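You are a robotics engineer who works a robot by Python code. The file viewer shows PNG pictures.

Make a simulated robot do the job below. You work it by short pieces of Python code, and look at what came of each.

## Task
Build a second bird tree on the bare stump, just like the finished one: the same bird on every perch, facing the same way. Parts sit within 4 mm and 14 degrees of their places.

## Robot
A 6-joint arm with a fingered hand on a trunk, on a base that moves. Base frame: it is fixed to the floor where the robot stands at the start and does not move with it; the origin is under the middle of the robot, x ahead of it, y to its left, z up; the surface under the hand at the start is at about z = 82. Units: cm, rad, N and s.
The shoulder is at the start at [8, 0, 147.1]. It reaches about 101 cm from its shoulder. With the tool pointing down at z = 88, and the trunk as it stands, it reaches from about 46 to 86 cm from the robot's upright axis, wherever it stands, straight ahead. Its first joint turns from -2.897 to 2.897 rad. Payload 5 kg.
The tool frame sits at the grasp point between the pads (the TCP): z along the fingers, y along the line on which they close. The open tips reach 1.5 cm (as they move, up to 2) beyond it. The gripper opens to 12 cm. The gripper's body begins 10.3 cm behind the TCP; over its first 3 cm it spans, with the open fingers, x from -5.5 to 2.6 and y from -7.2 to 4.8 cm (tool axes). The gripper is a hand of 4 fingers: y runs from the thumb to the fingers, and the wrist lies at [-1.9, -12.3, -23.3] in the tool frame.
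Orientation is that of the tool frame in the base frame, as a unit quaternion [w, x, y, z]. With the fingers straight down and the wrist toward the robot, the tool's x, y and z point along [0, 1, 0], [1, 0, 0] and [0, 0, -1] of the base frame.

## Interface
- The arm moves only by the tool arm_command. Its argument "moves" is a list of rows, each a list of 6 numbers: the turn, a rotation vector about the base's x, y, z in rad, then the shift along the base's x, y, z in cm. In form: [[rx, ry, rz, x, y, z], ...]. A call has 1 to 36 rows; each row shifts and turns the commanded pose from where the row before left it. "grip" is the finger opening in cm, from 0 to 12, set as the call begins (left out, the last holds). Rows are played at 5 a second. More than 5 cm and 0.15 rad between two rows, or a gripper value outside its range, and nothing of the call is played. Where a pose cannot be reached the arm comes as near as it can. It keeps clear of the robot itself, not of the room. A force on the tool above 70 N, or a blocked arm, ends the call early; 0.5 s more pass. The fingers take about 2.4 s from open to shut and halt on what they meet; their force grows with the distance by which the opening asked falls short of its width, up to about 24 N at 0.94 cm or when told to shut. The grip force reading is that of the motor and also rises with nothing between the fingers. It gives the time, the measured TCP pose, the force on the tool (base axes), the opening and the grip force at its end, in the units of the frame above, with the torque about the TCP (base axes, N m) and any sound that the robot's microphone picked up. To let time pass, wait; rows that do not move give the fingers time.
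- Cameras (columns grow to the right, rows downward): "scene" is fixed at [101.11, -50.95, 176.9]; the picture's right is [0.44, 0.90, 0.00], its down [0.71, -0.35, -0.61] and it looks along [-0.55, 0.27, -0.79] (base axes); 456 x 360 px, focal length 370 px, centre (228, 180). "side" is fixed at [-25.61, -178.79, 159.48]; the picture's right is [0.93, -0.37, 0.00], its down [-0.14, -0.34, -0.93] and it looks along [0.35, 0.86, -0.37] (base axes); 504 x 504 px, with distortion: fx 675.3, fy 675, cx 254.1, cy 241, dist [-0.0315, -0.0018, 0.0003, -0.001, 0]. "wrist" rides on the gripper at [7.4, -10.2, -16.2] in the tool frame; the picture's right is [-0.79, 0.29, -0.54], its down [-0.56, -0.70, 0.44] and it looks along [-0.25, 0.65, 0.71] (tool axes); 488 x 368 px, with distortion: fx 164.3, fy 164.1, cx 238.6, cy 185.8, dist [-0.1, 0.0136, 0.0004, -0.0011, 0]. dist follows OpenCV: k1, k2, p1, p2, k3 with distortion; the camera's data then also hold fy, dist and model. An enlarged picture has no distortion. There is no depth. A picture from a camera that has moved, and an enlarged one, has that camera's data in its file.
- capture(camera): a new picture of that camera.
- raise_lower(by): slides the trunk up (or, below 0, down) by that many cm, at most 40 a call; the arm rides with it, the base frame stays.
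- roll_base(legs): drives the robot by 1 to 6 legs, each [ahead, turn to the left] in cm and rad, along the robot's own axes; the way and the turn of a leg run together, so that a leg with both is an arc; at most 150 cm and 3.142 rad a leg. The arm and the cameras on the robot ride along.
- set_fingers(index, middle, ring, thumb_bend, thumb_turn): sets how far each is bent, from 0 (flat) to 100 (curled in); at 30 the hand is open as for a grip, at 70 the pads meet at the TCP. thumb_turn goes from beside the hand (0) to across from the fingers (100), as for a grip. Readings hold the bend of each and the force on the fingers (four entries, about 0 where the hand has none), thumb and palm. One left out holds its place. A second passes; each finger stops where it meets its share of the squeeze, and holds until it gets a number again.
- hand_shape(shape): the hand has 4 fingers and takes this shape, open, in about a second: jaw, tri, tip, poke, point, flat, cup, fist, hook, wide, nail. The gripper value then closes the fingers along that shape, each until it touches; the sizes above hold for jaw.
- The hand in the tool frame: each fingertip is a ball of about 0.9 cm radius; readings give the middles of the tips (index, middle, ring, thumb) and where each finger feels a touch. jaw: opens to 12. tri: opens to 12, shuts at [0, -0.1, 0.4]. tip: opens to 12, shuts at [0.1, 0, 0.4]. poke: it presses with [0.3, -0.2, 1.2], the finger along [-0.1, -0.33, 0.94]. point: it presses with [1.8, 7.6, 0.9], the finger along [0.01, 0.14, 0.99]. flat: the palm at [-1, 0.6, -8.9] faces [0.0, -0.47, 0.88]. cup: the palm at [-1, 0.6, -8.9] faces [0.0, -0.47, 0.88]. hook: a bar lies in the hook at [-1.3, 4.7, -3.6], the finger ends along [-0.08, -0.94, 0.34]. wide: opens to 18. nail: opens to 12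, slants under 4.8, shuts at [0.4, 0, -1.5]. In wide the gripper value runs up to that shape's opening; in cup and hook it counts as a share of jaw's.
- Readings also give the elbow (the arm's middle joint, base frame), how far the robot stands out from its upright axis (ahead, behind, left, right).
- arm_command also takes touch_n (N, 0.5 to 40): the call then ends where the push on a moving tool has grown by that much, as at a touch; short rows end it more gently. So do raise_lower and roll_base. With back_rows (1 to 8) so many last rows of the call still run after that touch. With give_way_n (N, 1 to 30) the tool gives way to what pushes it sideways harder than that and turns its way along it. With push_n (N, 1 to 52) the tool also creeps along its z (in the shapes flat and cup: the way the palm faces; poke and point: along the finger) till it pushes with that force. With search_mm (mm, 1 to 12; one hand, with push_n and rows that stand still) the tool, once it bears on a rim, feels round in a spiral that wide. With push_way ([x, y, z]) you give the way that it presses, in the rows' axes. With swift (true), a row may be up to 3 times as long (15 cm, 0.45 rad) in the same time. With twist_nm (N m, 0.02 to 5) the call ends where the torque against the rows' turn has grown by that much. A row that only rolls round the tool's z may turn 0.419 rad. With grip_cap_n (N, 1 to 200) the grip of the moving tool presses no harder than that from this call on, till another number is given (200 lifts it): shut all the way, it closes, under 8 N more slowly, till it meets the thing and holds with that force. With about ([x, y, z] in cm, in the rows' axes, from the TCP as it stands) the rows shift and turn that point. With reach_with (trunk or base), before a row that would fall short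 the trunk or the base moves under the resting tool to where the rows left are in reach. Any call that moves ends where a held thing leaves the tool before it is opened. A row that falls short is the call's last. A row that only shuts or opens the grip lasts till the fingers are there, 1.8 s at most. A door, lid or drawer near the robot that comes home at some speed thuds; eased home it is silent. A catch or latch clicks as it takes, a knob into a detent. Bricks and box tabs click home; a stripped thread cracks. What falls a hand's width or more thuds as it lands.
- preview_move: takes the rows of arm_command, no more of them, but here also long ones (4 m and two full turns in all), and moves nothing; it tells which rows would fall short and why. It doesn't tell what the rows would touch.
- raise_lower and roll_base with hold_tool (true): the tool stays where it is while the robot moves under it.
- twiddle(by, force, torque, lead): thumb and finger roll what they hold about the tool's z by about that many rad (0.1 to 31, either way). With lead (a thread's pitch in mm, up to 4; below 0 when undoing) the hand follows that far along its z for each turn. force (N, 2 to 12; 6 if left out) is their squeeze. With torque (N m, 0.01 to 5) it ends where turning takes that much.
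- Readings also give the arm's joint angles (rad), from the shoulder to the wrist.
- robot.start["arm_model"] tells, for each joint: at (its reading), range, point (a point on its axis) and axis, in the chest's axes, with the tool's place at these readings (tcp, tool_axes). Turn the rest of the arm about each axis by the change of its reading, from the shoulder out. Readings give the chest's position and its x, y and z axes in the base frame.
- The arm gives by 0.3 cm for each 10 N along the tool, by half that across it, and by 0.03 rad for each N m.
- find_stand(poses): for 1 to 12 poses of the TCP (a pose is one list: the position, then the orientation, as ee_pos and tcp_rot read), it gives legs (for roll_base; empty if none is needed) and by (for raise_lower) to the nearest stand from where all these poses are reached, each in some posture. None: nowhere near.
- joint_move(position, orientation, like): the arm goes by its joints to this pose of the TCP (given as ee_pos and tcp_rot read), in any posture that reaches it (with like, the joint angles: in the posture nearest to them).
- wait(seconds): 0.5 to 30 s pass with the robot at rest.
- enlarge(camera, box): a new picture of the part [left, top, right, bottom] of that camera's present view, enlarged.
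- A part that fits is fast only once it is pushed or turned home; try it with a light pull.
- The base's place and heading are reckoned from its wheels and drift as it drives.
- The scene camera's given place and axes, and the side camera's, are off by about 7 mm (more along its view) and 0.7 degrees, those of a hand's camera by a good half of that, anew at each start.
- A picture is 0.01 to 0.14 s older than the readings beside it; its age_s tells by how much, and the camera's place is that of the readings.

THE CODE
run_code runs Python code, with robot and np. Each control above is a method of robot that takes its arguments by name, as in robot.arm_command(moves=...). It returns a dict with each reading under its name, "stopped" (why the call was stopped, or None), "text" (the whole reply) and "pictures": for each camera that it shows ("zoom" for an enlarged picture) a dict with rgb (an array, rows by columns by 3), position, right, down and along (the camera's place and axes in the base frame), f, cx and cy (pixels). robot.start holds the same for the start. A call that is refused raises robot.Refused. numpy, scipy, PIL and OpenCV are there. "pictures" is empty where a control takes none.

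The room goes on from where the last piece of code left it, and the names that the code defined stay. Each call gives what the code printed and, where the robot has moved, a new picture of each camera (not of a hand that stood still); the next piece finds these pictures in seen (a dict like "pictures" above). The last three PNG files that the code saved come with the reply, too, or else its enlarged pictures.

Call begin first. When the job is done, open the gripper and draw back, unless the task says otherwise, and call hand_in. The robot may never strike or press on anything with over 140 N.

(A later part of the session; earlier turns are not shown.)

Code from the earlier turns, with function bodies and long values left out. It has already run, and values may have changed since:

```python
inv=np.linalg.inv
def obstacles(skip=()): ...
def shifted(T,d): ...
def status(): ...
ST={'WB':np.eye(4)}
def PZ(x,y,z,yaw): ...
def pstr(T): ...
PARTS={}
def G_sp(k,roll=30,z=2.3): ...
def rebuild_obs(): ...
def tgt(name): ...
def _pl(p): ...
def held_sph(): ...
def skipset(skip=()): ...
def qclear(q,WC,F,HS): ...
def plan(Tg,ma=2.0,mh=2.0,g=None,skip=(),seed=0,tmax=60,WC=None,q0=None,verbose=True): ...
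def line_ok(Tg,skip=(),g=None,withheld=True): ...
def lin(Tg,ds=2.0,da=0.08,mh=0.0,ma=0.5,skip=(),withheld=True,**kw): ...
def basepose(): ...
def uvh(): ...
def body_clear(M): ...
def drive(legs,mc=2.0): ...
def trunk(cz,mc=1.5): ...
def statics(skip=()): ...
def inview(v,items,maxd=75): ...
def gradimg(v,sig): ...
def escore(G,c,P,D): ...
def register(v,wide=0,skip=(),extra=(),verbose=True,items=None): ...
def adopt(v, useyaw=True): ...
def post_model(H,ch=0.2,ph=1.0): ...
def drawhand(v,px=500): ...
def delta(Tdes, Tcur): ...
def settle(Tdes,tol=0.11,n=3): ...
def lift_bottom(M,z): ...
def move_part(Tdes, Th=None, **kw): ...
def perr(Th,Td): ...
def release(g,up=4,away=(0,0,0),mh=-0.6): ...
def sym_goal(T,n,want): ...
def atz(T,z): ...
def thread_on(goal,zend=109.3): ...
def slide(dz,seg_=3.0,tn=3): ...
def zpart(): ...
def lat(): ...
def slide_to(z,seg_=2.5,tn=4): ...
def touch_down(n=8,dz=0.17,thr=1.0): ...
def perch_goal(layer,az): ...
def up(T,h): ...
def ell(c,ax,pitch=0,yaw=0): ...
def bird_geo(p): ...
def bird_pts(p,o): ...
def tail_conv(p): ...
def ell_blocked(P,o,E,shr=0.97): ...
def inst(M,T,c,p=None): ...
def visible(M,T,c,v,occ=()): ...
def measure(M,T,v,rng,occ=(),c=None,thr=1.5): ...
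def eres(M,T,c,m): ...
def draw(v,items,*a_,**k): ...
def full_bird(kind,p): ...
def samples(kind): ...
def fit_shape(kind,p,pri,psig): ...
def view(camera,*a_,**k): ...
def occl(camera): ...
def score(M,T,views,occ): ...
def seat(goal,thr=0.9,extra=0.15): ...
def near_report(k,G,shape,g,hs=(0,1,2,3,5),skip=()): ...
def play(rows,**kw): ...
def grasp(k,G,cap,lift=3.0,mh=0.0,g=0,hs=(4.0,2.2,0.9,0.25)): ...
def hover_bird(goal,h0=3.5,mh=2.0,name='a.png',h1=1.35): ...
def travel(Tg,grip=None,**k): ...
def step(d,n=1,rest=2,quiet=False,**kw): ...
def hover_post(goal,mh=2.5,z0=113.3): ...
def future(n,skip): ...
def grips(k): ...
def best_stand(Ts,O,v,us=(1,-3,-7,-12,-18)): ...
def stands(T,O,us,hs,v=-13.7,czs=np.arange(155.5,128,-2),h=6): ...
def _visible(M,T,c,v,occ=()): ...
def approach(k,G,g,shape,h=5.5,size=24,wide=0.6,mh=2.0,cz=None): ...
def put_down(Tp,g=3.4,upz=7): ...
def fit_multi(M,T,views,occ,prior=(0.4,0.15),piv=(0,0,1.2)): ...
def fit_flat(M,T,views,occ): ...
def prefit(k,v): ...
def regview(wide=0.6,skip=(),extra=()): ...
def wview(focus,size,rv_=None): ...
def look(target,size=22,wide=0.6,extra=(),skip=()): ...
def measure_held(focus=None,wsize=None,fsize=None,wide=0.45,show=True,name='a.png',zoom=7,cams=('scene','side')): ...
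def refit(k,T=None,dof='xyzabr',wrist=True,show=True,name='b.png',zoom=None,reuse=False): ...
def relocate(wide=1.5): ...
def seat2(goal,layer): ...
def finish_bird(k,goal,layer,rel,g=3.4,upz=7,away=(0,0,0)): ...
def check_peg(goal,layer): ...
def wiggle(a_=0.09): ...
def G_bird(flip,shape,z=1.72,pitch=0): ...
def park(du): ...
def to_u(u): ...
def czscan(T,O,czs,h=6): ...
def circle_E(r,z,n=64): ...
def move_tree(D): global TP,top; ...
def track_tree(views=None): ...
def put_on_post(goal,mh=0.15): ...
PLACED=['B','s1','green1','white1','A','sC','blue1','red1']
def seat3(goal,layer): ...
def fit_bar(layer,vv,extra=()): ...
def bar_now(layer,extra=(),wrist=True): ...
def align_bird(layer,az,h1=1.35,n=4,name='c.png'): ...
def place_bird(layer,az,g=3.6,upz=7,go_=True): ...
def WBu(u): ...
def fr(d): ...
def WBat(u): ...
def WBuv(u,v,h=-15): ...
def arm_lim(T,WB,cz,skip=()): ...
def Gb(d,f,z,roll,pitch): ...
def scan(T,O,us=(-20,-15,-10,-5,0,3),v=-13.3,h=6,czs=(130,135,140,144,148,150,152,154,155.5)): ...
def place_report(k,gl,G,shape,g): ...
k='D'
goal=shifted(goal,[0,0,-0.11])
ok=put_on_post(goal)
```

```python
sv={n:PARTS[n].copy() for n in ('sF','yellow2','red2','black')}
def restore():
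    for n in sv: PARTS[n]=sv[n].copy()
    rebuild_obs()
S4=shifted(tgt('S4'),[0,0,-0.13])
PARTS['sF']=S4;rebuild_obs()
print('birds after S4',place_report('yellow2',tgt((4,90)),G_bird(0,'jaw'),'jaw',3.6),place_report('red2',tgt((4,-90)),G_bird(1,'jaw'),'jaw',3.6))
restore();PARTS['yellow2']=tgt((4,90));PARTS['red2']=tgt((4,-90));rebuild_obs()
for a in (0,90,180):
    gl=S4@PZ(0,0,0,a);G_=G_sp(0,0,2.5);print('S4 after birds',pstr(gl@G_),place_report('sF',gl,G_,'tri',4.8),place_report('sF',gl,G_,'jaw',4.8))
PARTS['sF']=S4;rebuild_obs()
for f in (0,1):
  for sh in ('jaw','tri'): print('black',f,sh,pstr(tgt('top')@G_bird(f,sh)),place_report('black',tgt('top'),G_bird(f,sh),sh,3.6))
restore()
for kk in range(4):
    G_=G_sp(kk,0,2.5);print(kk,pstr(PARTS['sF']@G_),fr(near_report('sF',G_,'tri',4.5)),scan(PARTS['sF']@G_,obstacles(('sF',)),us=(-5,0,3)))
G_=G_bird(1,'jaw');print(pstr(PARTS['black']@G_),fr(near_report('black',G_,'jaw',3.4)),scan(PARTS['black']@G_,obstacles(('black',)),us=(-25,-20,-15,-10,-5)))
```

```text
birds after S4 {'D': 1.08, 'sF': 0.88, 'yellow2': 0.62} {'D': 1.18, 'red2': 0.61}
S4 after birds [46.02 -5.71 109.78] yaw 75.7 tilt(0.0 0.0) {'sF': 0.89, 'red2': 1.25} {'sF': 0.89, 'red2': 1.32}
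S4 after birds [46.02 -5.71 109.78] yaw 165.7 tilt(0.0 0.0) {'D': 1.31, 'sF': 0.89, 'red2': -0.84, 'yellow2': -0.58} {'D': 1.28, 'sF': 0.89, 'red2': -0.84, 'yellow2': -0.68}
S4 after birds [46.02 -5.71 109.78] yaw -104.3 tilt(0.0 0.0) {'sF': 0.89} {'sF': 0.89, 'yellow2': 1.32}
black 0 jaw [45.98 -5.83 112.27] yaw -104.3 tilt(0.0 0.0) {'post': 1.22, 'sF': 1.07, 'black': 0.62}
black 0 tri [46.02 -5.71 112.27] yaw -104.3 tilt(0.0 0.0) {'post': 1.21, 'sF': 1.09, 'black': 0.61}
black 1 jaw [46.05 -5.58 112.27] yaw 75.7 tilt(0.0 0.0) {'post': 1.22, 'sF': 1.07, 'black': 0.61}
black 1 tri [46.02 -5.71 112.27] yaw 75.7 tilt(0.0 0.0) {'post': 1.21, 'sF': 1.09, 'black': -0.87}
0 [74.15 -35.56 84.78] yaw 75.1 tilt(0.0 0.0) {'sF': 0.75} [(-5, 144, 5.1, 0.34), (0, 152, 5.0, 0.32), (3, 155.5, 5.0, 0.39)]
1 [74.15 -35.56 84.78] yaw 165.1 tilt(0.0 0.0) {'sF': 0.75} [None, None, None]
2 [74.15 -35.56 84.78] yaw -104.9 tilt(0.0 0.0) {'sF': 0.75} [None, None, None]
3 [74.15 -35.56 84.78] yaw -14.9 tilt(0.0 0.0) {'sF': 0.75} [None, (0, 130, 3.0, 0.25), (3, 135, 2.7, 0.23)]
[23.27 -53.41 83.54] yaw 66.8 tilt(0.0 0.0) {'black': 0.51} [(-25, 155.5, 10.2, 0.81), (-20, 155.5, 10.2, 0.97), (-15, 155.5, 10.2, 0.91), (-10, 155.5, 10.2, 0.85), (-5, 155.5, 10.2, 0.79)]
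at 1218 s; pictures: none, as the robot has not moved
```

```python
k='yellow2';G=G_bird(0,'jaw')
czscan(PARTS[k]@G,obstacles((k,)),[152,155.2])
v=approach(k,G,3.3,'jaw',h=6)
prefit(k,v);status()
```

```text
[(152, (10.2, 0.72, 0.93, 8.5)), (155.2, (10.2, 0.71, 0.74, 8.7))]
  plan ends: arm 19.0 16.8 hand 3.6 8.0 self 11.4 11.5
  path nodes 2 rows 24 min clear [15.88  2.82]
  reg [-0.19 -0.06 -0.04] [0.04 0.08 0.05] 805/1150 tcp shift [-0.2  -0.04 -0.06]
  true-cmd [-0.25 -0.06  0.11] [ 0.02 -0.03 -0.01]
  descent clearance (arm, hand, self, joint) [12.15  8.91 11.81  0.7 ] to part 0.62
  fit [37.52 -42.44 81.82] yaw 107.1 tilt(0.0 0.0) moved [ 0. -0.  0.] [ 0.    0.   -0.11] ['wr 184/224', 'sc 80/174', 'si 206/268']
  wrist score 0.61
t 1230.6 p [ 37.22 -42.39  89.73] cmd [ 37.26 -42.37  89.57] F [-0.8, -0.5, 0.5] open 3.32 gf 0.0 ff [0.0, 0.0, 0.1, 0.0, 0.0, 0.0] q [ 0.51  0.43  0.    1.06  0.6  -1.2  -1.21] chestz 155.2
at 1231 s; pictures: scene, wrist, side, b.png
```

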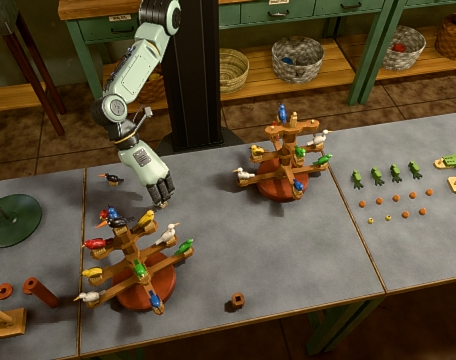

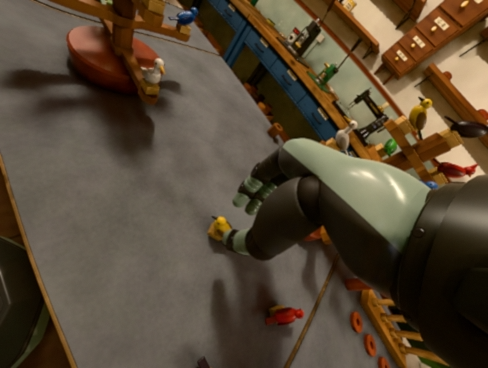

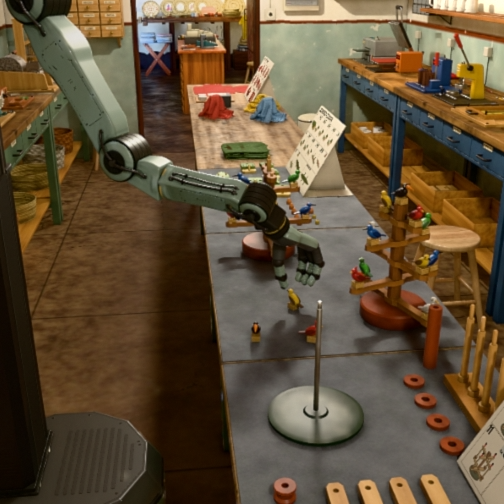

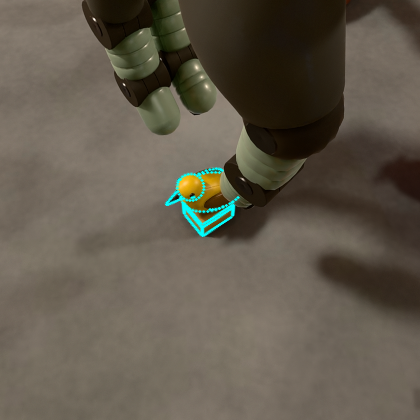

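```python
grasp(k,G,8,lift=5)
status()
Th=measure_held();print(pstr(Th),pstr(inv(ST['G'])))
```

```text
at grip [0.02 0.04 0.12] [0.1, 0.0, 0.1, 0.0, 0.0, 0.1]
  closed 1.69 7.7 [4.4, 2.5, 0.1, 0.0, 6.6, 0.1] [[0.79, 1.13, 0.36], [-1.41, 1.05, 0.56], None, [-0.05, -0.88, 0.29]]
  lifted 1.62 [3.9, 2.9, 0.0, 0.1, 6.8, 0.1]
t 1240.0 p [ 37.43 -42.2   88.57] cmd [ 37.48 -42.27  88.6 ] F [-0.5, 1.1, -0.6] open 1.62 gf 7.8 ff [3.9, 2.9, 0.0, 0.1, 6.8, 0.1] q [ 0.5   0.44  0.    1.    0.61 -1.17 -1.22] chestz 155.2
  reg [-0.    0.04 -0.09] [-0.01  0.09  0.04] 565/847 tcp shift [-0.03  0.04 -0.11]
  scores [0.56 0.5  0.43 0.41 0.41] 7
  fit [37.60 -42.40 86.79] yaw 104.7 tilt(1.2 -0.4) moved [ 0. -0.  0.] [ 0.06 -0.02 -0.  ] ['wr 108/146', 'sc 12/24', 'si 160/221']
[37.60 -42.40 86.79] yaw 104.7 tilt(1.2 -0.4) [-0.29 0.12 1.67] yaw 2.5 tilt(-0.3 0.9)
at 1240 s; pictures: scene, wrist, side, a.png
```

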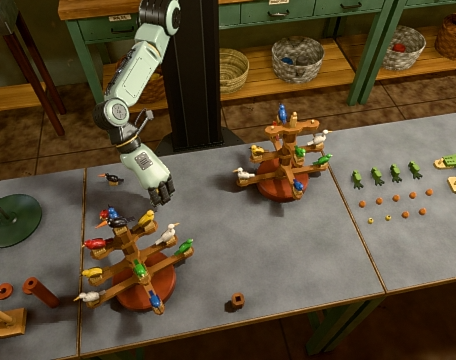

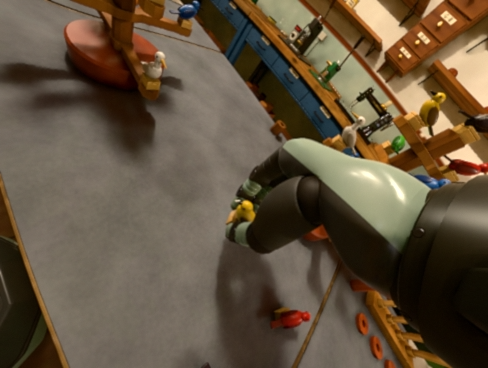

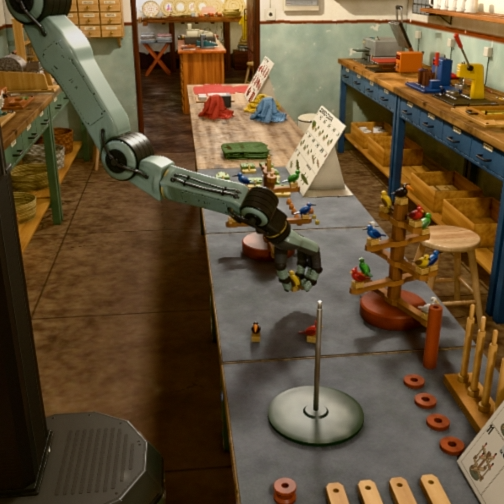

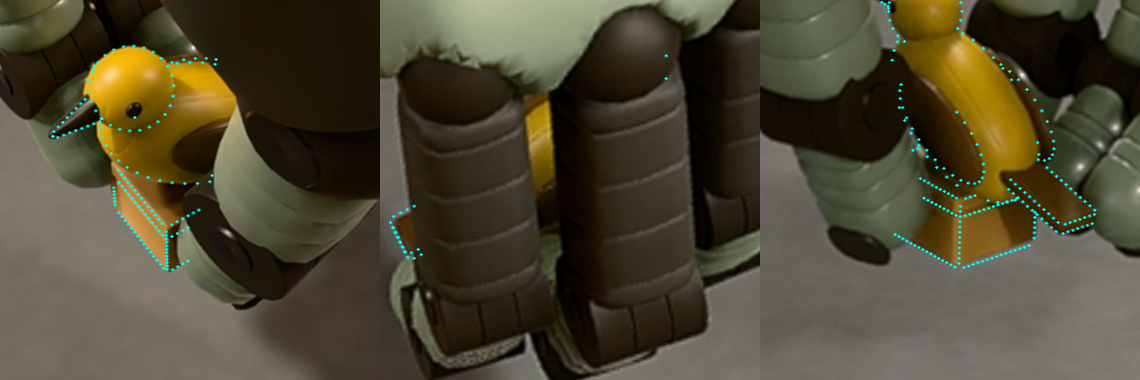

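```python
place_bird(4,90,g=3.6,upz=7,go_=True);status()
```

```text
tree moved [ 0. -0.] -0.01
  plan ends: arm 15.5 15.9 hand 5.0 1.3 self 11.9 11.1
  path nodes 3 rows 37 min clear [10.61  1.33]
  reg [ 0.13 -0.03  0.04] [ 0.09  0.01 -0.02] 1914/2969 tcp shift [ 0.13 -0.01  0.02]
  scores [0.43 0.42 0.4  0.4  0.39] 31
  fit [47.47 -0.27 110.22] yaw 75.6 tilt(-0.8 0.9) moved [-0.   -0.   -0.01] [ 0.05  0.1  -0.09] ['wr 120/159', 'sc 16/27', 'si 95/213']
  fit [46.01 -5.72 105.38] yaw 75.7 tilt(0.1 -0.2) moved [-0.   -0.01 -0.03] [0.09 0.23 0.03] ['wr 250/286', 'sc 256/328', 'si 157/265']
  part-goal [0.09 0.12 3.42] rot [-1.16 -0.94 -0.03]
  seat clearance [12.7   0.56 10.7   0.46]
  reg [ 0.05 -0.   -0.02] [ 0.11  0.01 -0.  ] 1787/2755 tcp shift [ 0.05  0.03 -0.04]
  scores [0.49 0.49 0.49 0.46 0.42] 7
  fit [47.26 -0.30 108.16] yaw 76.1 tilt(3.5 -0.0) moved [-0.  0.  0.] [ 0.02 -0.01 -0.  ] ['wr 127/152', 'sc 24/35', 'si 88/170']
  fit [46.02 -5.72 105.40] yaw 75.8 tilt(-0.6 -0.1) moved [ 0.   -0.01 -0.01] [-0.13 -0.69  0.1 ] ['wr 179/206', 'sc 210/284', 'si 157/265']
  part-goal [-0.1   0.09  1.35] rot [-0.06  4.09  0.29]
  reg [0.03 0.05 0.02] [ 0.15 -0.04 -0.08] 1787/2771 tcp shift [0.03 0.08 0.01]
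  scores [0.5  0.46 0.46 0.46 0.46] 27
  fit [47.24 -0.35 108.17] yaw 77.7 tilt(4.1 -1.0) moved [ 0.01 -0.01 -0.01] [-0.15 -0.08 -0.27] ['wr 138/164', 'sc 20/29', 'si 92/174']
  part-goal [-0.12  0.04  1.36] rot [0.96 4.69 1.93]
  reg [-0.    0.19  0.14] [ 0.09 -0.02  0.03] 1842/2837 tcp shift [0.01 0.22 0.13]
  scores [0.44 0.42 0.42 0.41 0.41] 31
  fit [47.34 -0.33 108.28] yaw 74.2 tilt(0.0 -3.2) moved [ 0.01 -0.01 -0.03] [ 0.04 -0.03  0.01] ['wr 111/161', 'sc 14/26', 'si 90/169']
  part-goal [-0.02  0.05  1.47] rot [ 3.09  0.65 -1.54]
  z 107.62 F [0.7, 0.2, -0.4] ff [4.4, 2.1, 0.0, 6.3]
  z 107.45 F [0.37, -0.29, -0.7] ff [4.3, 2.2, 0.0, 6.5]
  z 107.17 F [-0.25, -0.1, -0.26] ff [4.3, 2.3, 0.1, 6.5]
  reg [0.03 0.07 0.18] [ 0.03  0.04 -0.01] 1762/2668 tcp shift [0.02 0.08 0.16]
  scores [0.49 0.44 0.43 0.42 0.38] 7
  fit [47.34 -0.31 107.18] yaw 74.2 tilt(-4.6 -3.3) moved [ 0.01 -0.01 -0.04] [-0.32  0.4  -0.31] ['wr 123/160', 'sc 16/25', 'si 112/172']
  fit [46.03 -5.70 105.40] yaw 75.1 tilt(-0.5 0.0) moved [ 0.01  0.   -0.01] [-0.08  0.09 -0.72] ['wr 154/190', 'sc 198/266', 'si 117/251']
  peg moved [ 0.08 -0.   -0.01] bird on peg frame [0.05 0.1  0.37] [ 3.36 -4.07 -1.03]
  z 106.61 F [-0.23, -0.32, 0.1] ff [4.4, 2.1, 0.1, 6.4]
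  released: opening 3.5 ff [0.0, 0.1, 0.0, 0.1, 0.1, 0.0]
  reg [-0.11  0.13 -0.06] [ 0.09 -0.04  0.03] 2003/3309 tcp shift [-0.09  0.16 -0.07]
  fit [46.00 -5.73 105.41] yaw 74.6 tilt(0.6 1.2) moved [-0.02 -0.02  0.  ] [-1.33  1.12 -1.2 ] ['wr 205/250', 'sc 246/296', 'si 99/252']
  fit [47.39 -0.34 106.68] yaw 76.6 tilt(1.4 1.2) moved [-0.08  0.06 -0.  ] [0.12 0.88 2.02] ['wr 189/238', 'sc 188/265', 'si 83/176']
  part-goal [-0.08  0.06 -0.  ] rot [0.12 0.88 2.02]
t 1261.8 p [ 47.21  -0.23 115.55] cmd [ 47.27  -0.27 115.57] F [0.9, -0.1, 0.0] open 3.51 gf 0.1 ff [0.0, 0.1, 0.0, 0.0, 0.0, 0.0] q [-0.5   0.35  0.    1.92 -0.31 -1.56  0.38] chestz 155.2
at 1262 s; pictures: scene, wrist, side, c.png, a.png, b.png
```

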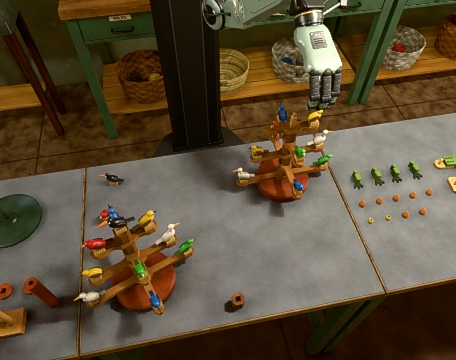

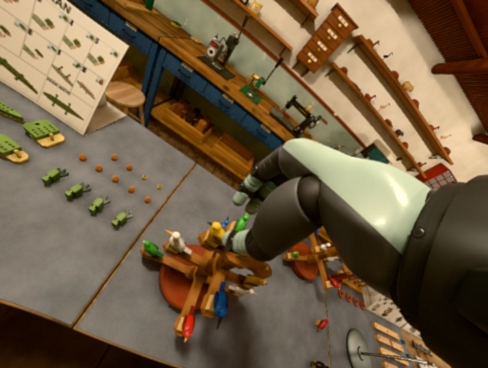

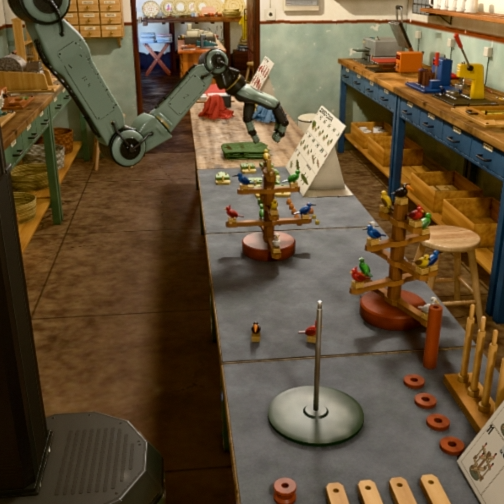

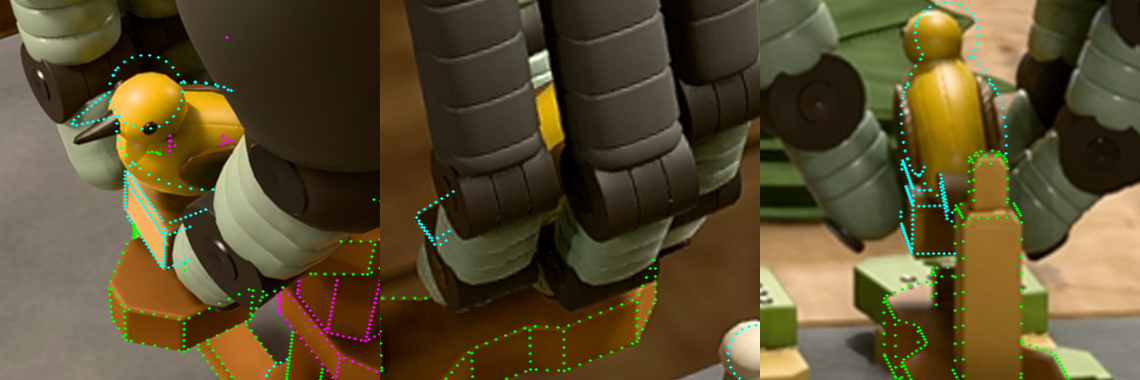

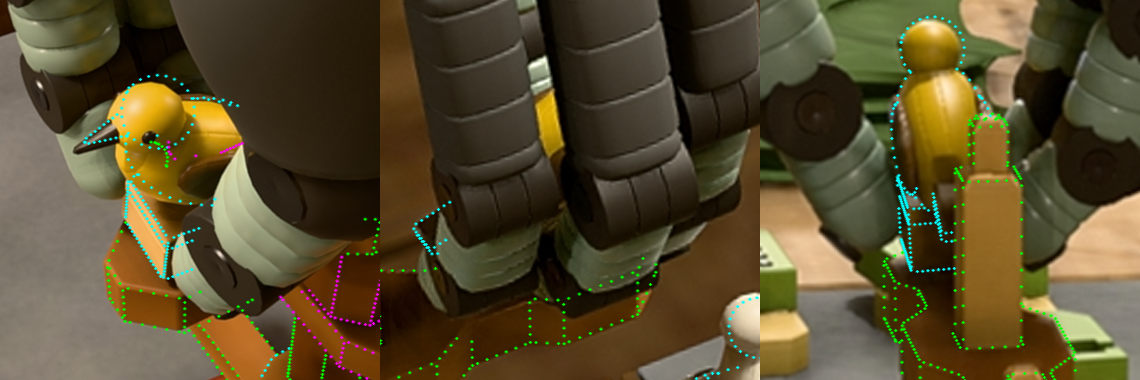

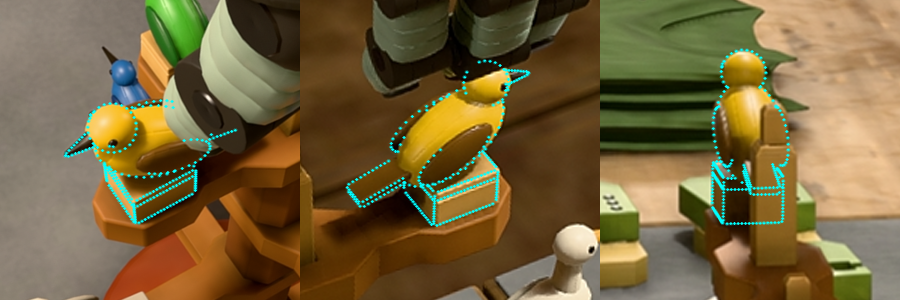

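```python
to_u(-3)
refit('D',wrist=False,name='a.png');refit('yellow2',wrist=False,name='b.png')
k='red2';G=G_bird(1,'jaw');czscan(PARTS[k]@G,obstacles((k,)),[146,148,150,152])
```

```text
plan ends: arm 18.9 27.9 hand 3.6 19.7 self 10.8 11.3
  path nodes 2 rows 16 min clear [18.94  3.83]
  drove: clear 14.8 stopped None uvh [ -2.88 -13.19 -14.64]
  reg [ 0.09 -0.2  -0.06] [0.12 0.11 0.  ] 1593/2774 tcp shift [ 0.06 -0.17 -0.1 ]
  uvh [ -2.78 -13.35 -14.64]
  fit [45.99 -5.72 105.40] yaw 74.6 tilt(0.3 1.4) moved [-0.01  0.01 -0.01] [-0.2  -0.22  0.04] ['sc 250/292', 'si 104/250']
  fit [47.42 -0.29 106.67] yaw 76.3 tilt(0.7 0.9) moved [ 0.03  0.05 -0.01] [ 0.22 -0.69 -0.29] ['sc 212/266', 'si 76/175']
[(146, (10.1, 0.17, 0.74, 9.6)), (148, (10.1, 0.22, 0.61, 9.7)), (150, (10.1, 0.28, 0.41, 9.8)), (152, None)]
at 1269 s; pictures: scene, wrist, side, a.png, b.png
```

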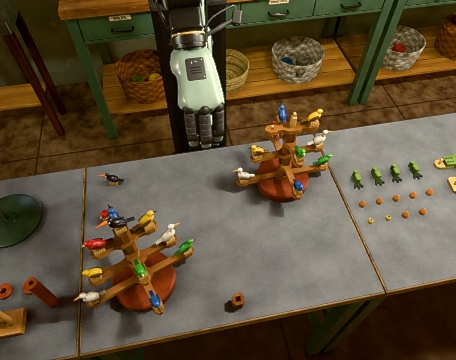

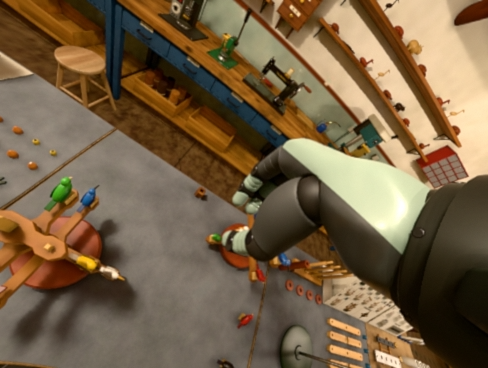

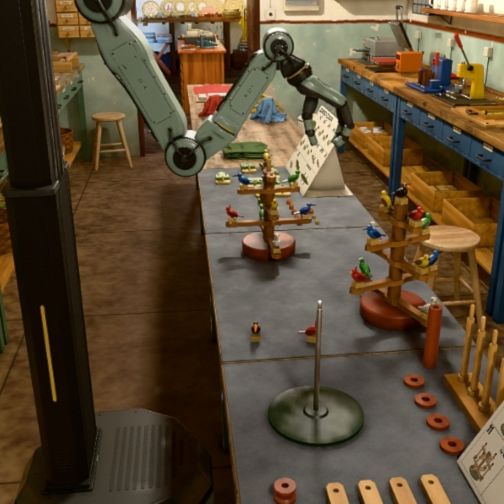

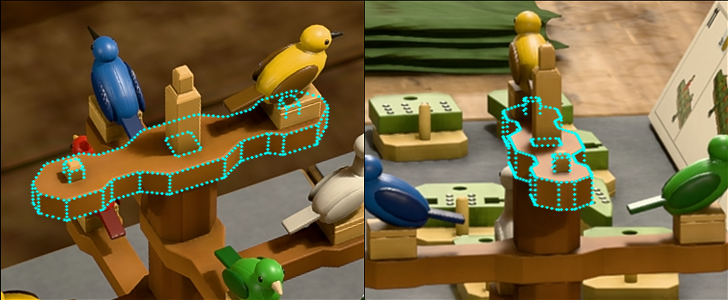

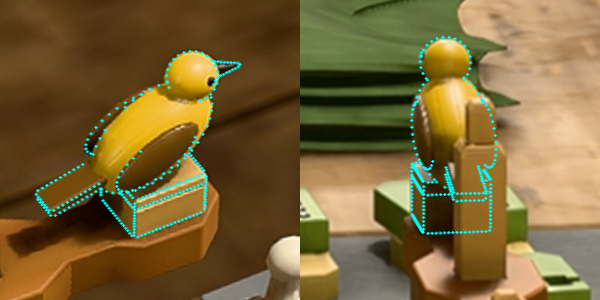

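```python
v=approach(k,G,3.3,'jaw',h=6,cz=148.5)
prefit(k,v);status()
```

```text
plan ends: arm 21.1 12.1 hand 14.9 4.4 self 11.2 12.7
  path nodes 3 rows 32 min clear [11.12  2.39]
  reg [ 0.04 -0.01 -0.12] [0.05 0.03 0.03] 343/548 tcp shift [ 0.03  0.01 -0.13]
  true-cmd [-0.04  0.02 -0.18] [-0.04  0.06 -0.02]
  descent clearance (arm, hand, self, joint) [11.1   3.2  12.72  0.26] to part 0.62
  fit [35.01 -58.80 81.82] yaw -42.1 tilt(0.0 0.0) moved [ 0.01 -0.01  0.  ] [ 0.    0.   -0.02] ['wr 146/198', 'sc 44/92', 'si 188/283']
  wrist score 0.55
t 1280.0 p [ 34.81 -58.66  89.46] cmd [ 34.89 -58.68  89.52] F [-0.5, 0.4, 0.4] open 3.46 gf 0.1 ff [0.1, 0.0, 0.0, 0.0, 0.1, 0.0] q [ 0.86  0.62  0.    0.92  0.6  -1.77 -1.9 ] chestz 148.6
at 1280 s; pictures: scene, wrist, side, b.png
```

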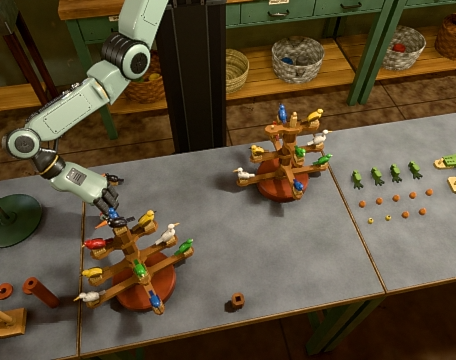

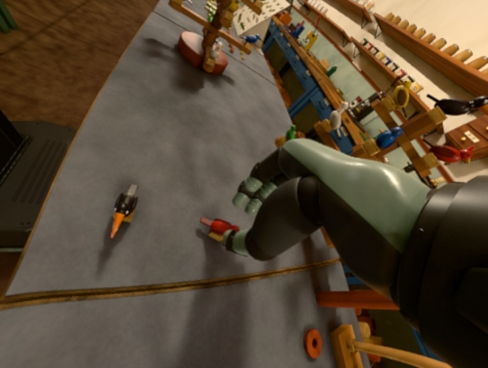

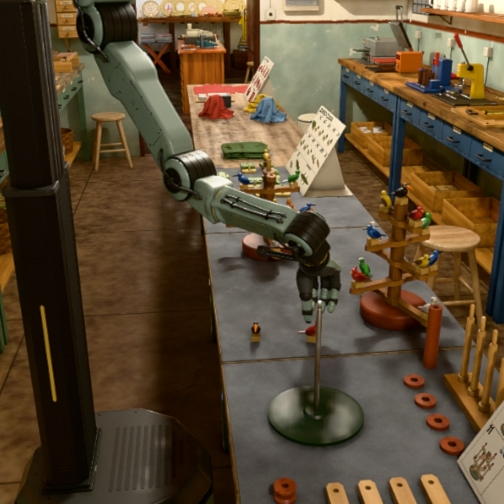

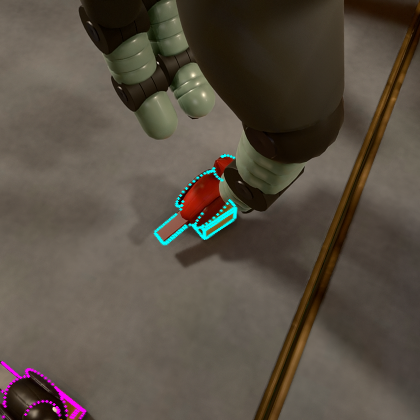

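```python
grasp(k,G,8,lift=4)
trunk(155.5);status()
Th=measure_held();print(pstr(Th),pstr(inv(ST['G'])))
```

```text
at grip [-0.01  0.09 -0.1 ] [0.0, 0.0, 0.0, 0.0, 0.3, 0.0]
  closed 1.62 8.2 [3.9, 2.4, 0.0, 0.1, 6.6, 0.0] [[0.8, 1.04, 0.46], [-1.31, 1.02, 0.41], None, [-0.02, -0.98, 0.43]]
  lifted 1.63 [4.2, 2.5, 0.0, 0.0, 6.6, 0.1]
t 1291.1 p [ 34.97 -58.84  94.5 ] cmd [ 34.97 -58.84  94.5 ] F [0.1, -0.3, -0.4] open 1.69 gf 7.6 ff [4.5, 2.7, 0.0, 0.2, 7.2, 0.0] q [ 0.86  0.64  0.    0.82  0.6  -1.71 -1.95] chestz 155.6
  reg [-0.1   0.19  0.01] [-0.03 -0.02 -0.01] 405/706 tcp shift [-0.09  0.18  0.02]
  scores [0.57 0.57 0.54 0.52 0.48] 7
  fit [35.03 -58.96 92.75] yaw -43.4 tilt(-0.1 0.9) moved [-0. -0. -0.] [0.14 0.01 0.02] ['wr 116/142', 'sc 22/33', 'si 134/197']
[35.03 -58.96 92.75] yaw -43.4 tilt(-0.1 0.9) [-0.31 -0.12 1.77] yaw -178.7 tilt(0.6 0.5)
at 1291 s; pictures: scene, wrist, side, a.png
```

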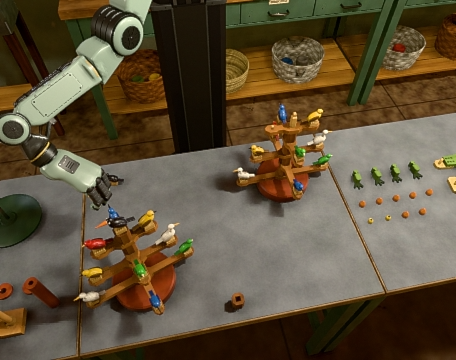

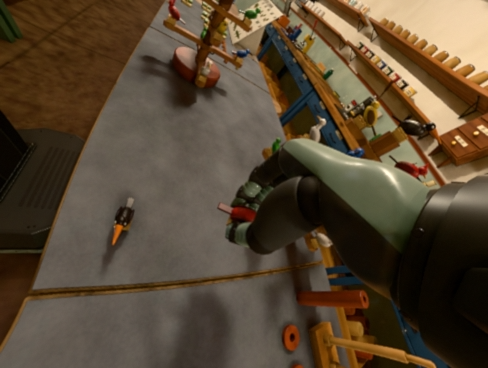

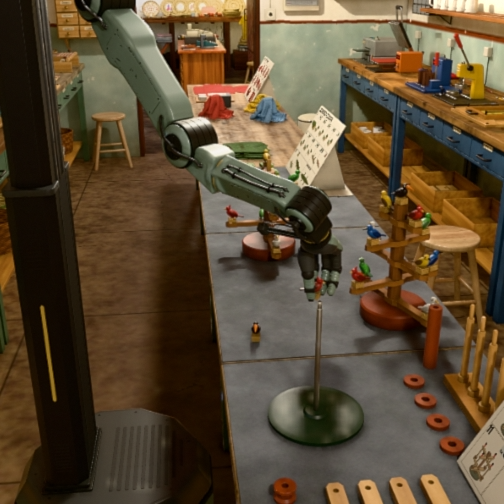

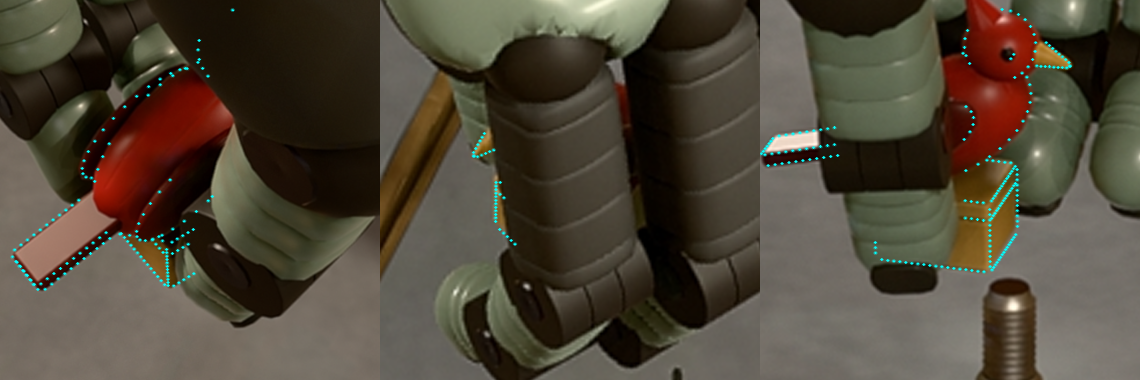

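```python
to_u(-16)
place_bird(4,-90,g=3.6,upz=7,go_=True);status()
```

```text
plan ends: arm 11.6 21.2 hand 4.3 15.2 self 12.9 11.1
  path nodes 4 rows 41 min clear [11.23  3.27]
  drove: clear 16.3 stopped None uvh [-15.26 -13.43 -14.75]
  reg [-0.06  0.13  0.01] [ 0.08  0.   -0.07] 2525/4400 tcp shift [-0.07  0.14 -0.  ]
  uvh [-15.36 -13.24 -14.82]
  tree moved [-0. -0.] -0.02
  plan ends: arm 28.2 16.9 hand 18.7 1.2 self 11.1 9.8
  path nodes 2 rows 12 min clear [16.89  1.23]
  reg [-0.14 -0.1  -0.1 ] [ 0.08  0.01 -0.01] 2056/3367 tcp shift [-0.15 -0.07 -0.11]
  scores [0.5  0.5  0.42 0.37 0.37] 7
  fit [44.61 -11.00 110.53] yaw -104.3 tilt(3.3 0.8) moved [0. 0. 0.] [-0.02 -0.02  0.04] ['wr 119/134', 'sc 1/1', 'si 101/212']
  fit [46.00 -5.73 105.42] yaw 74.6 tilt(0.4 1.3) moved [-0.02 -0.02  0.01] [ 0.09  0.08 -0.03] ['wr 225/265', 'sc 237/282', 'si 96/252']
  part-goal [ 0.06 -0.01  3.58] rot [0.62 2.89 1.  ]
  seat clearance [13.79  0.46  8.69  0.43]
  reg [0.03 0.16 0.03] [ 0.14  0.07 -0.09] 2049/3266 tcp shift [-0.    0.18 -0.01]
  scores [0.48 0.47 0.47 0.47 0.47] 31
  fit [44.37 -10.87 108.32] yaw -105.6 tilt(2.2 -1.1) moved [-0.01  0.   -0.  ] [-0.02  0.28 -0.24] ['wr 127/153', 'sc 2/2', 'si 94/236']
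  fit [46.00 -5.73 105.42] yaw 74.6 tilt(0.4 1.4) moved [-0.02 -0.02  0.01] [-0.06 -0.06 -0.  ] ['wr 183/222', 'sc 201/234', 'si 76/201']
  part-goal [-0.18  0.12  1.36] rot [ 2.5   1.82 -0.21]
  reg [0.   0.1  0.02] [ 0.08 -0.1  -0.11] 2061/3318 tcp shift [0.01 0.11 0.02]
  scores [0.5 0.5 0.5 0.5 0.5] 7
  fit [44.65 -11.04 108.28] yaw -105.1 tilt(-1.3 2.9) moved [0. 0. 0.] [-0.    0.01  0.  ] ['wr 123/141', '-', 'si 126/240']
  part-goal [ 0.1  -0.05  1.32] rot [-1.45 -1.64  0.36]
  reg [ 0.1  -0.02  0.01] [ 0.   -0.01  0.02] 2079/3346 tcp shift [ 0.11 -0.01  0.01]
  scores [0.46 0.46 0.45 0.44 0.44] 31
  fit [44.64 -11.01 108.35] yaw -104.9 tilt(-0.4 2.2) moved [ 0. -0.  0.] [0.   0.01 0.03] ['wr 126/152', '-', 'si 116/251']
  part-goal [ 0.09 -0.02  1.39] rot [-0.84 -0.72  0.54]
  z 108.08 F [-0.3, -1.0, 0.1] ff [4.4, 2.0, 0.1, 6.5]
  z 107.60 F [0.11, -0.31, 0.08] ff [4.3, 2.2, 0.0, 6.6]
  z 107.27 F [0.12, 0.06, -0.37] ff [4.4, 2.1, 0.0, 6.6]
  reg [ 0.15 -0.08 -0.05] [ 0.07  0.03 -0.1 ] 1991/3247 tcp shift [ 0.13 -0.07 -0.07]
  scores [0.51 0.51 0.46 0.44 0.36] 7
  fit [44.48 -10.98 107.36] yaw -105.2 tilt(-0.2 2.1) moved [ 0. -0. -0.] [-0.01 -0.03 -0.05] ['wr 120/140', '-', 'si 120/226']
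  fit [46.01 -5.70 105.40] yaw 74.6 tilt(0.1 0.1) moved [-0.    0.01 -0.01] [ 1.26 -0.28  0.07] ['wr 159/208', 'sc 174/200', 'si 52/128']
  peg moved [ 0.01 -0.01 -0.15] bird on peg frame [ 0.01 -0.08  0.55] [-2.   -0.28  0.18]
  z 107.12 F [-0.45, 0.02, -0.27] ff [4.4, 2.2, 0.0, 6.6]
  released: opening 3.73 ff [0.1, 0.0, 0.1, 0.0, 0.0, 0.1]
  reg [ 0.05  0.13 -0.02] [ 0.1  -0.07  0.06] 2007/3547 tcp shift [ 0.08  0.17 -0.02]
  fit [46.02 -5.71 105.39] yaw 75.1 tilt(0.1 -0.1) moved [ 0.01 -0.   -0.02] [ 1.52 -0.26  0.56] ['wr 197/231', 'sc 214/248', 'si 92/202']
  fit [44.57 -11.01 106.81] yaw -103.4 tilt(1.3 -0.5) moved [-0.04  0.02  0.03] [0.36 1.18 1.42] ['wr 185/211', 'sc 218/293', 'si 167/250']
  part-goal [-0.04  0.02  0.03] rot [0.36 1.18 1.42]
t 1320.4 p [ 44.53 -10.76 115.73] cmd [ 44.61 -10.76 115.69] F [0.3, 0.9, 0.6] open 3.73 gf 0.1 ff [0.0, 0.1, 0.0, 0.0, 0.1, 0.1] q [-0.32  0.27  0.    2.06 -0.23 -1.65  0.21] chestz 155.4
at 1320 s; pictures: scene, wrist, side, c.png, a.png, b.png
```

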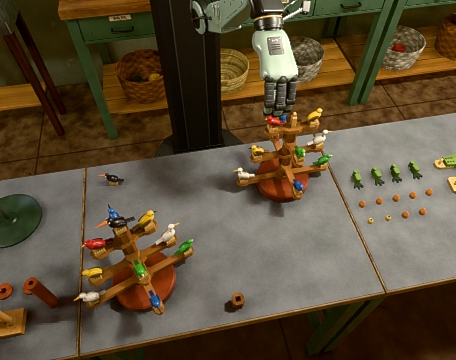

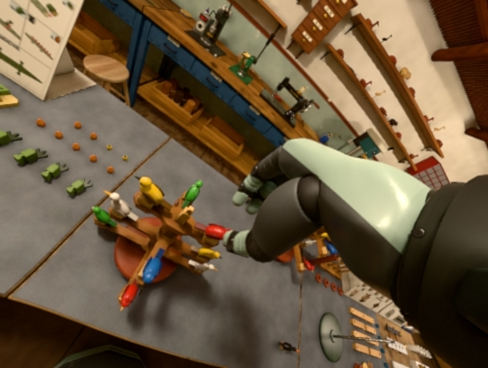

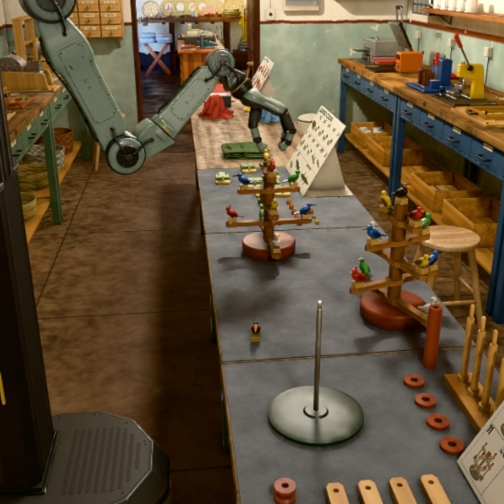

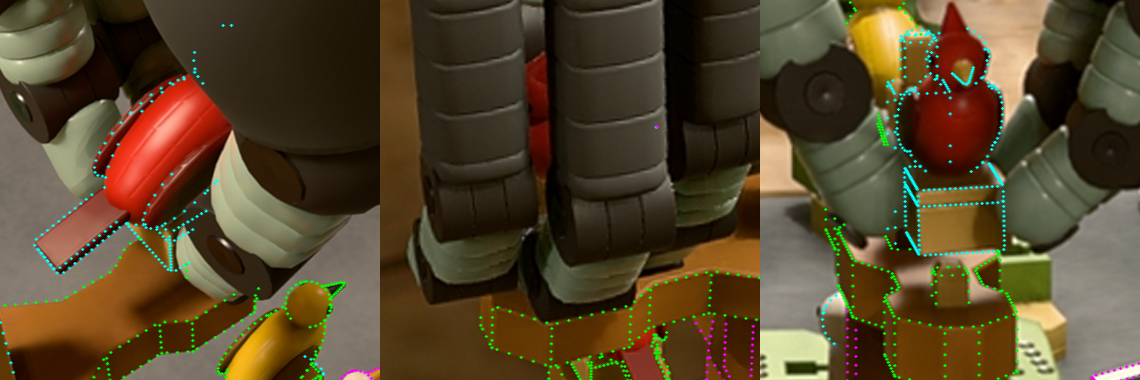

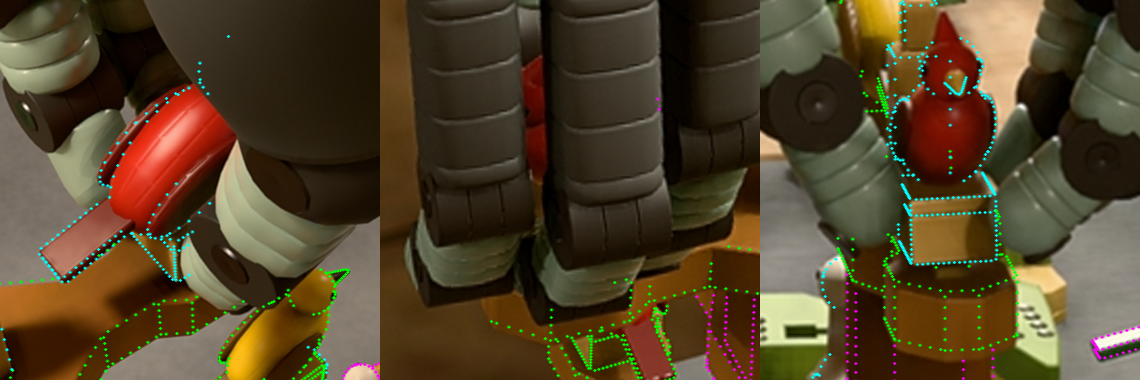

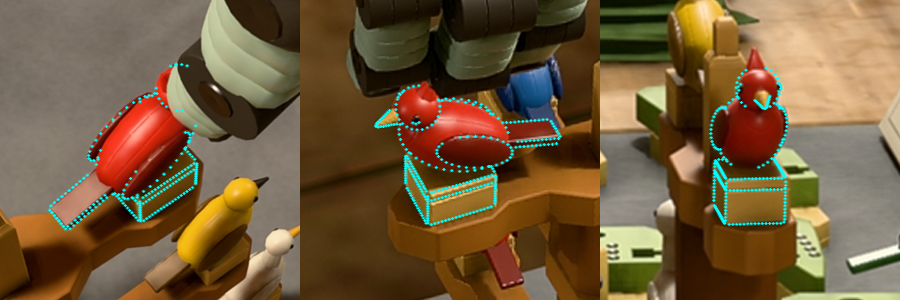

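```python
refit('yellow2',show=False)
to_u(2.5)
k='sF';G=G_sp(0,0,2.5);czscan(PARTS[k]@G,obstacles((k,)),[150,152,154,155.5])
v=approach(k,G,4.5,'tri',h=6,cz=153)
prefit(k,v);status()
```

```text
reg [ 0.05  0.13 -0.01] [ 0.1  -0.06  0.06] 2083/3520 tcp shift [ 0.08  0.16 -0.02]
  fit [47.34 -0.35 106.79] yaw 77.5 tilt(1.1 -0.4) moved [-0.08 -0.06  0.12] [1.31 0.44 1.19] ['wr 217/242', 'sc 171/247', 'si 125/174']
  plan ends: arm 18.6 28.2 hand 3.2 16.9 self 10.0 11.3
  path nodes 2 rows 12 min clear [19.01  3.5 ]
  drove: clear 12.8 stopped None uvh [  2.09 -13.38 -14.48]
  reg [ 0.18 -0.11 -0.01] [ 0.09 -0.01 -0.24] 1712/2828 tcp shift [ 0.14 -0.12 -0.03]
  uvh [  2.27 -13.2  -14.73]
[(150, (5.1, 0.76, 0.8, 10.8)), (152, (5.1, 0.64, 0.67, 10.9)), (154, (5.0, 0.47, 0.5, 11.1)), (155.5, None)]
  plan ends: arm 17.7 9.9 hand 13.2 10.1 self 11.3 13.9
  path nodes 2 rows 21 min clear [ 9.95 10.07]
  reg [-0.12 -0.13 -0.04] [0.01 0.01 0.05] 295/320 tcp shift [-0.12 -0.12 -0.04]
  true-cmd [-0.12 -0.15 -0.  ] [ 0.11 -0.01  0.19]
  descent clearance (arm, hand, self, joint) [ 5.06  7.08 14.19  0.54] to part 0.75
  fit [74.16 -35.55 81.80] yaw -14.3 tilt(0.0 0.0) moved [0.   0.01 0.  ] [0.   0.   0.54] ['wr 178/192', 'sc 19/22', 'si 9/18']
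  wrist score 0.71
t 1339.7 p [ 74.03 -35.72  90.82] cmd [ 74.03 -35.69  90.78] F [-0.3, 0.1, 0.3] open 4.51 gf 0.1 ff [0.0, 0.0, 0.0, 0.1, 0.0, 0.1] q [ 0.07  0.56  0.    0.93  0.06 -0.85 -0.1 ] chestz 152.9
at 1340 s; pictures: scene, wrist, side, b.png
```

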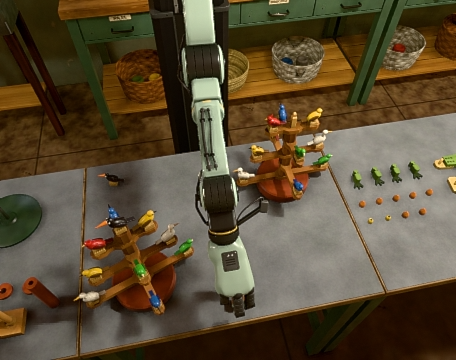

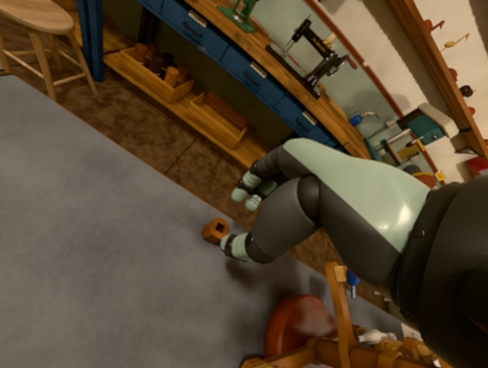

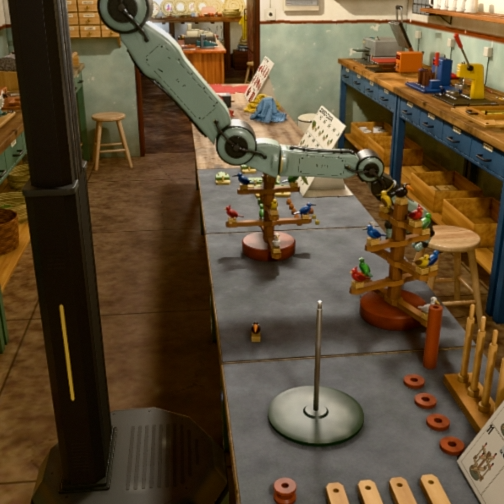

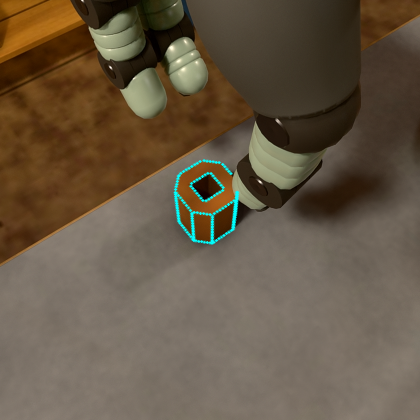

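```python
grasp(k,G,12,lift=4)
trunk(155.5);status()
Th=measure_held();print(pstr(Th),pstr(inv(ST['G'])))
```

```text
at grip [ 0.09  0.03 -0.01] [0.0, 0.0, 0.0, 0.1, 0.0, 0.0]
  closed 2.42 12.1 [5.3, 6.4, 0.0, 0.0, 10.1, 0.0] [[0.76, 1.36, 0.4], [-0.98, 1.71, 0.48], None, [-0.05, -1.33, 0.23]]
  lifted 2.42 [5.3, 6.4, 0.1, 0.0, 10.0, 0.0]
t 1350.0 p [ 74.08 -35.65  91.24] cmd [ 74.08 -35.65  91.24] F [-0.2, -0.9, -0.1] open 2.43 gf 11.7 ff [5.0, 6.2, 0.0, 0.0, 10.1, 0.0] q [ 0.07  0.58  0.    0.84  0.07 -0.78 -0.12] chestz 155.4
  reg [-0.08  0.03 -0.  ] [ 0.05 -0.01  0.08] 138/153 tcp shift [-0.06  0.05 -0.01]
  fit [73.99 -35.79 88.43] yaw -21.5 tilt(2.4 -0.8) moved [ 0.03 -0.17  0.16] [ 0.65  2.5  -7.21] ['wr 120/136', 'sc 1/6', 'si 81/181']
[73.99 -35.79 88.43] yaw -21.5 tilt(2.4 -0.8) [-0.19 0.02 2.80] yaw 97.4 tilt(-0.1 2.5)
at 1350 s; pictures: scene, wrist, side, a.png
```

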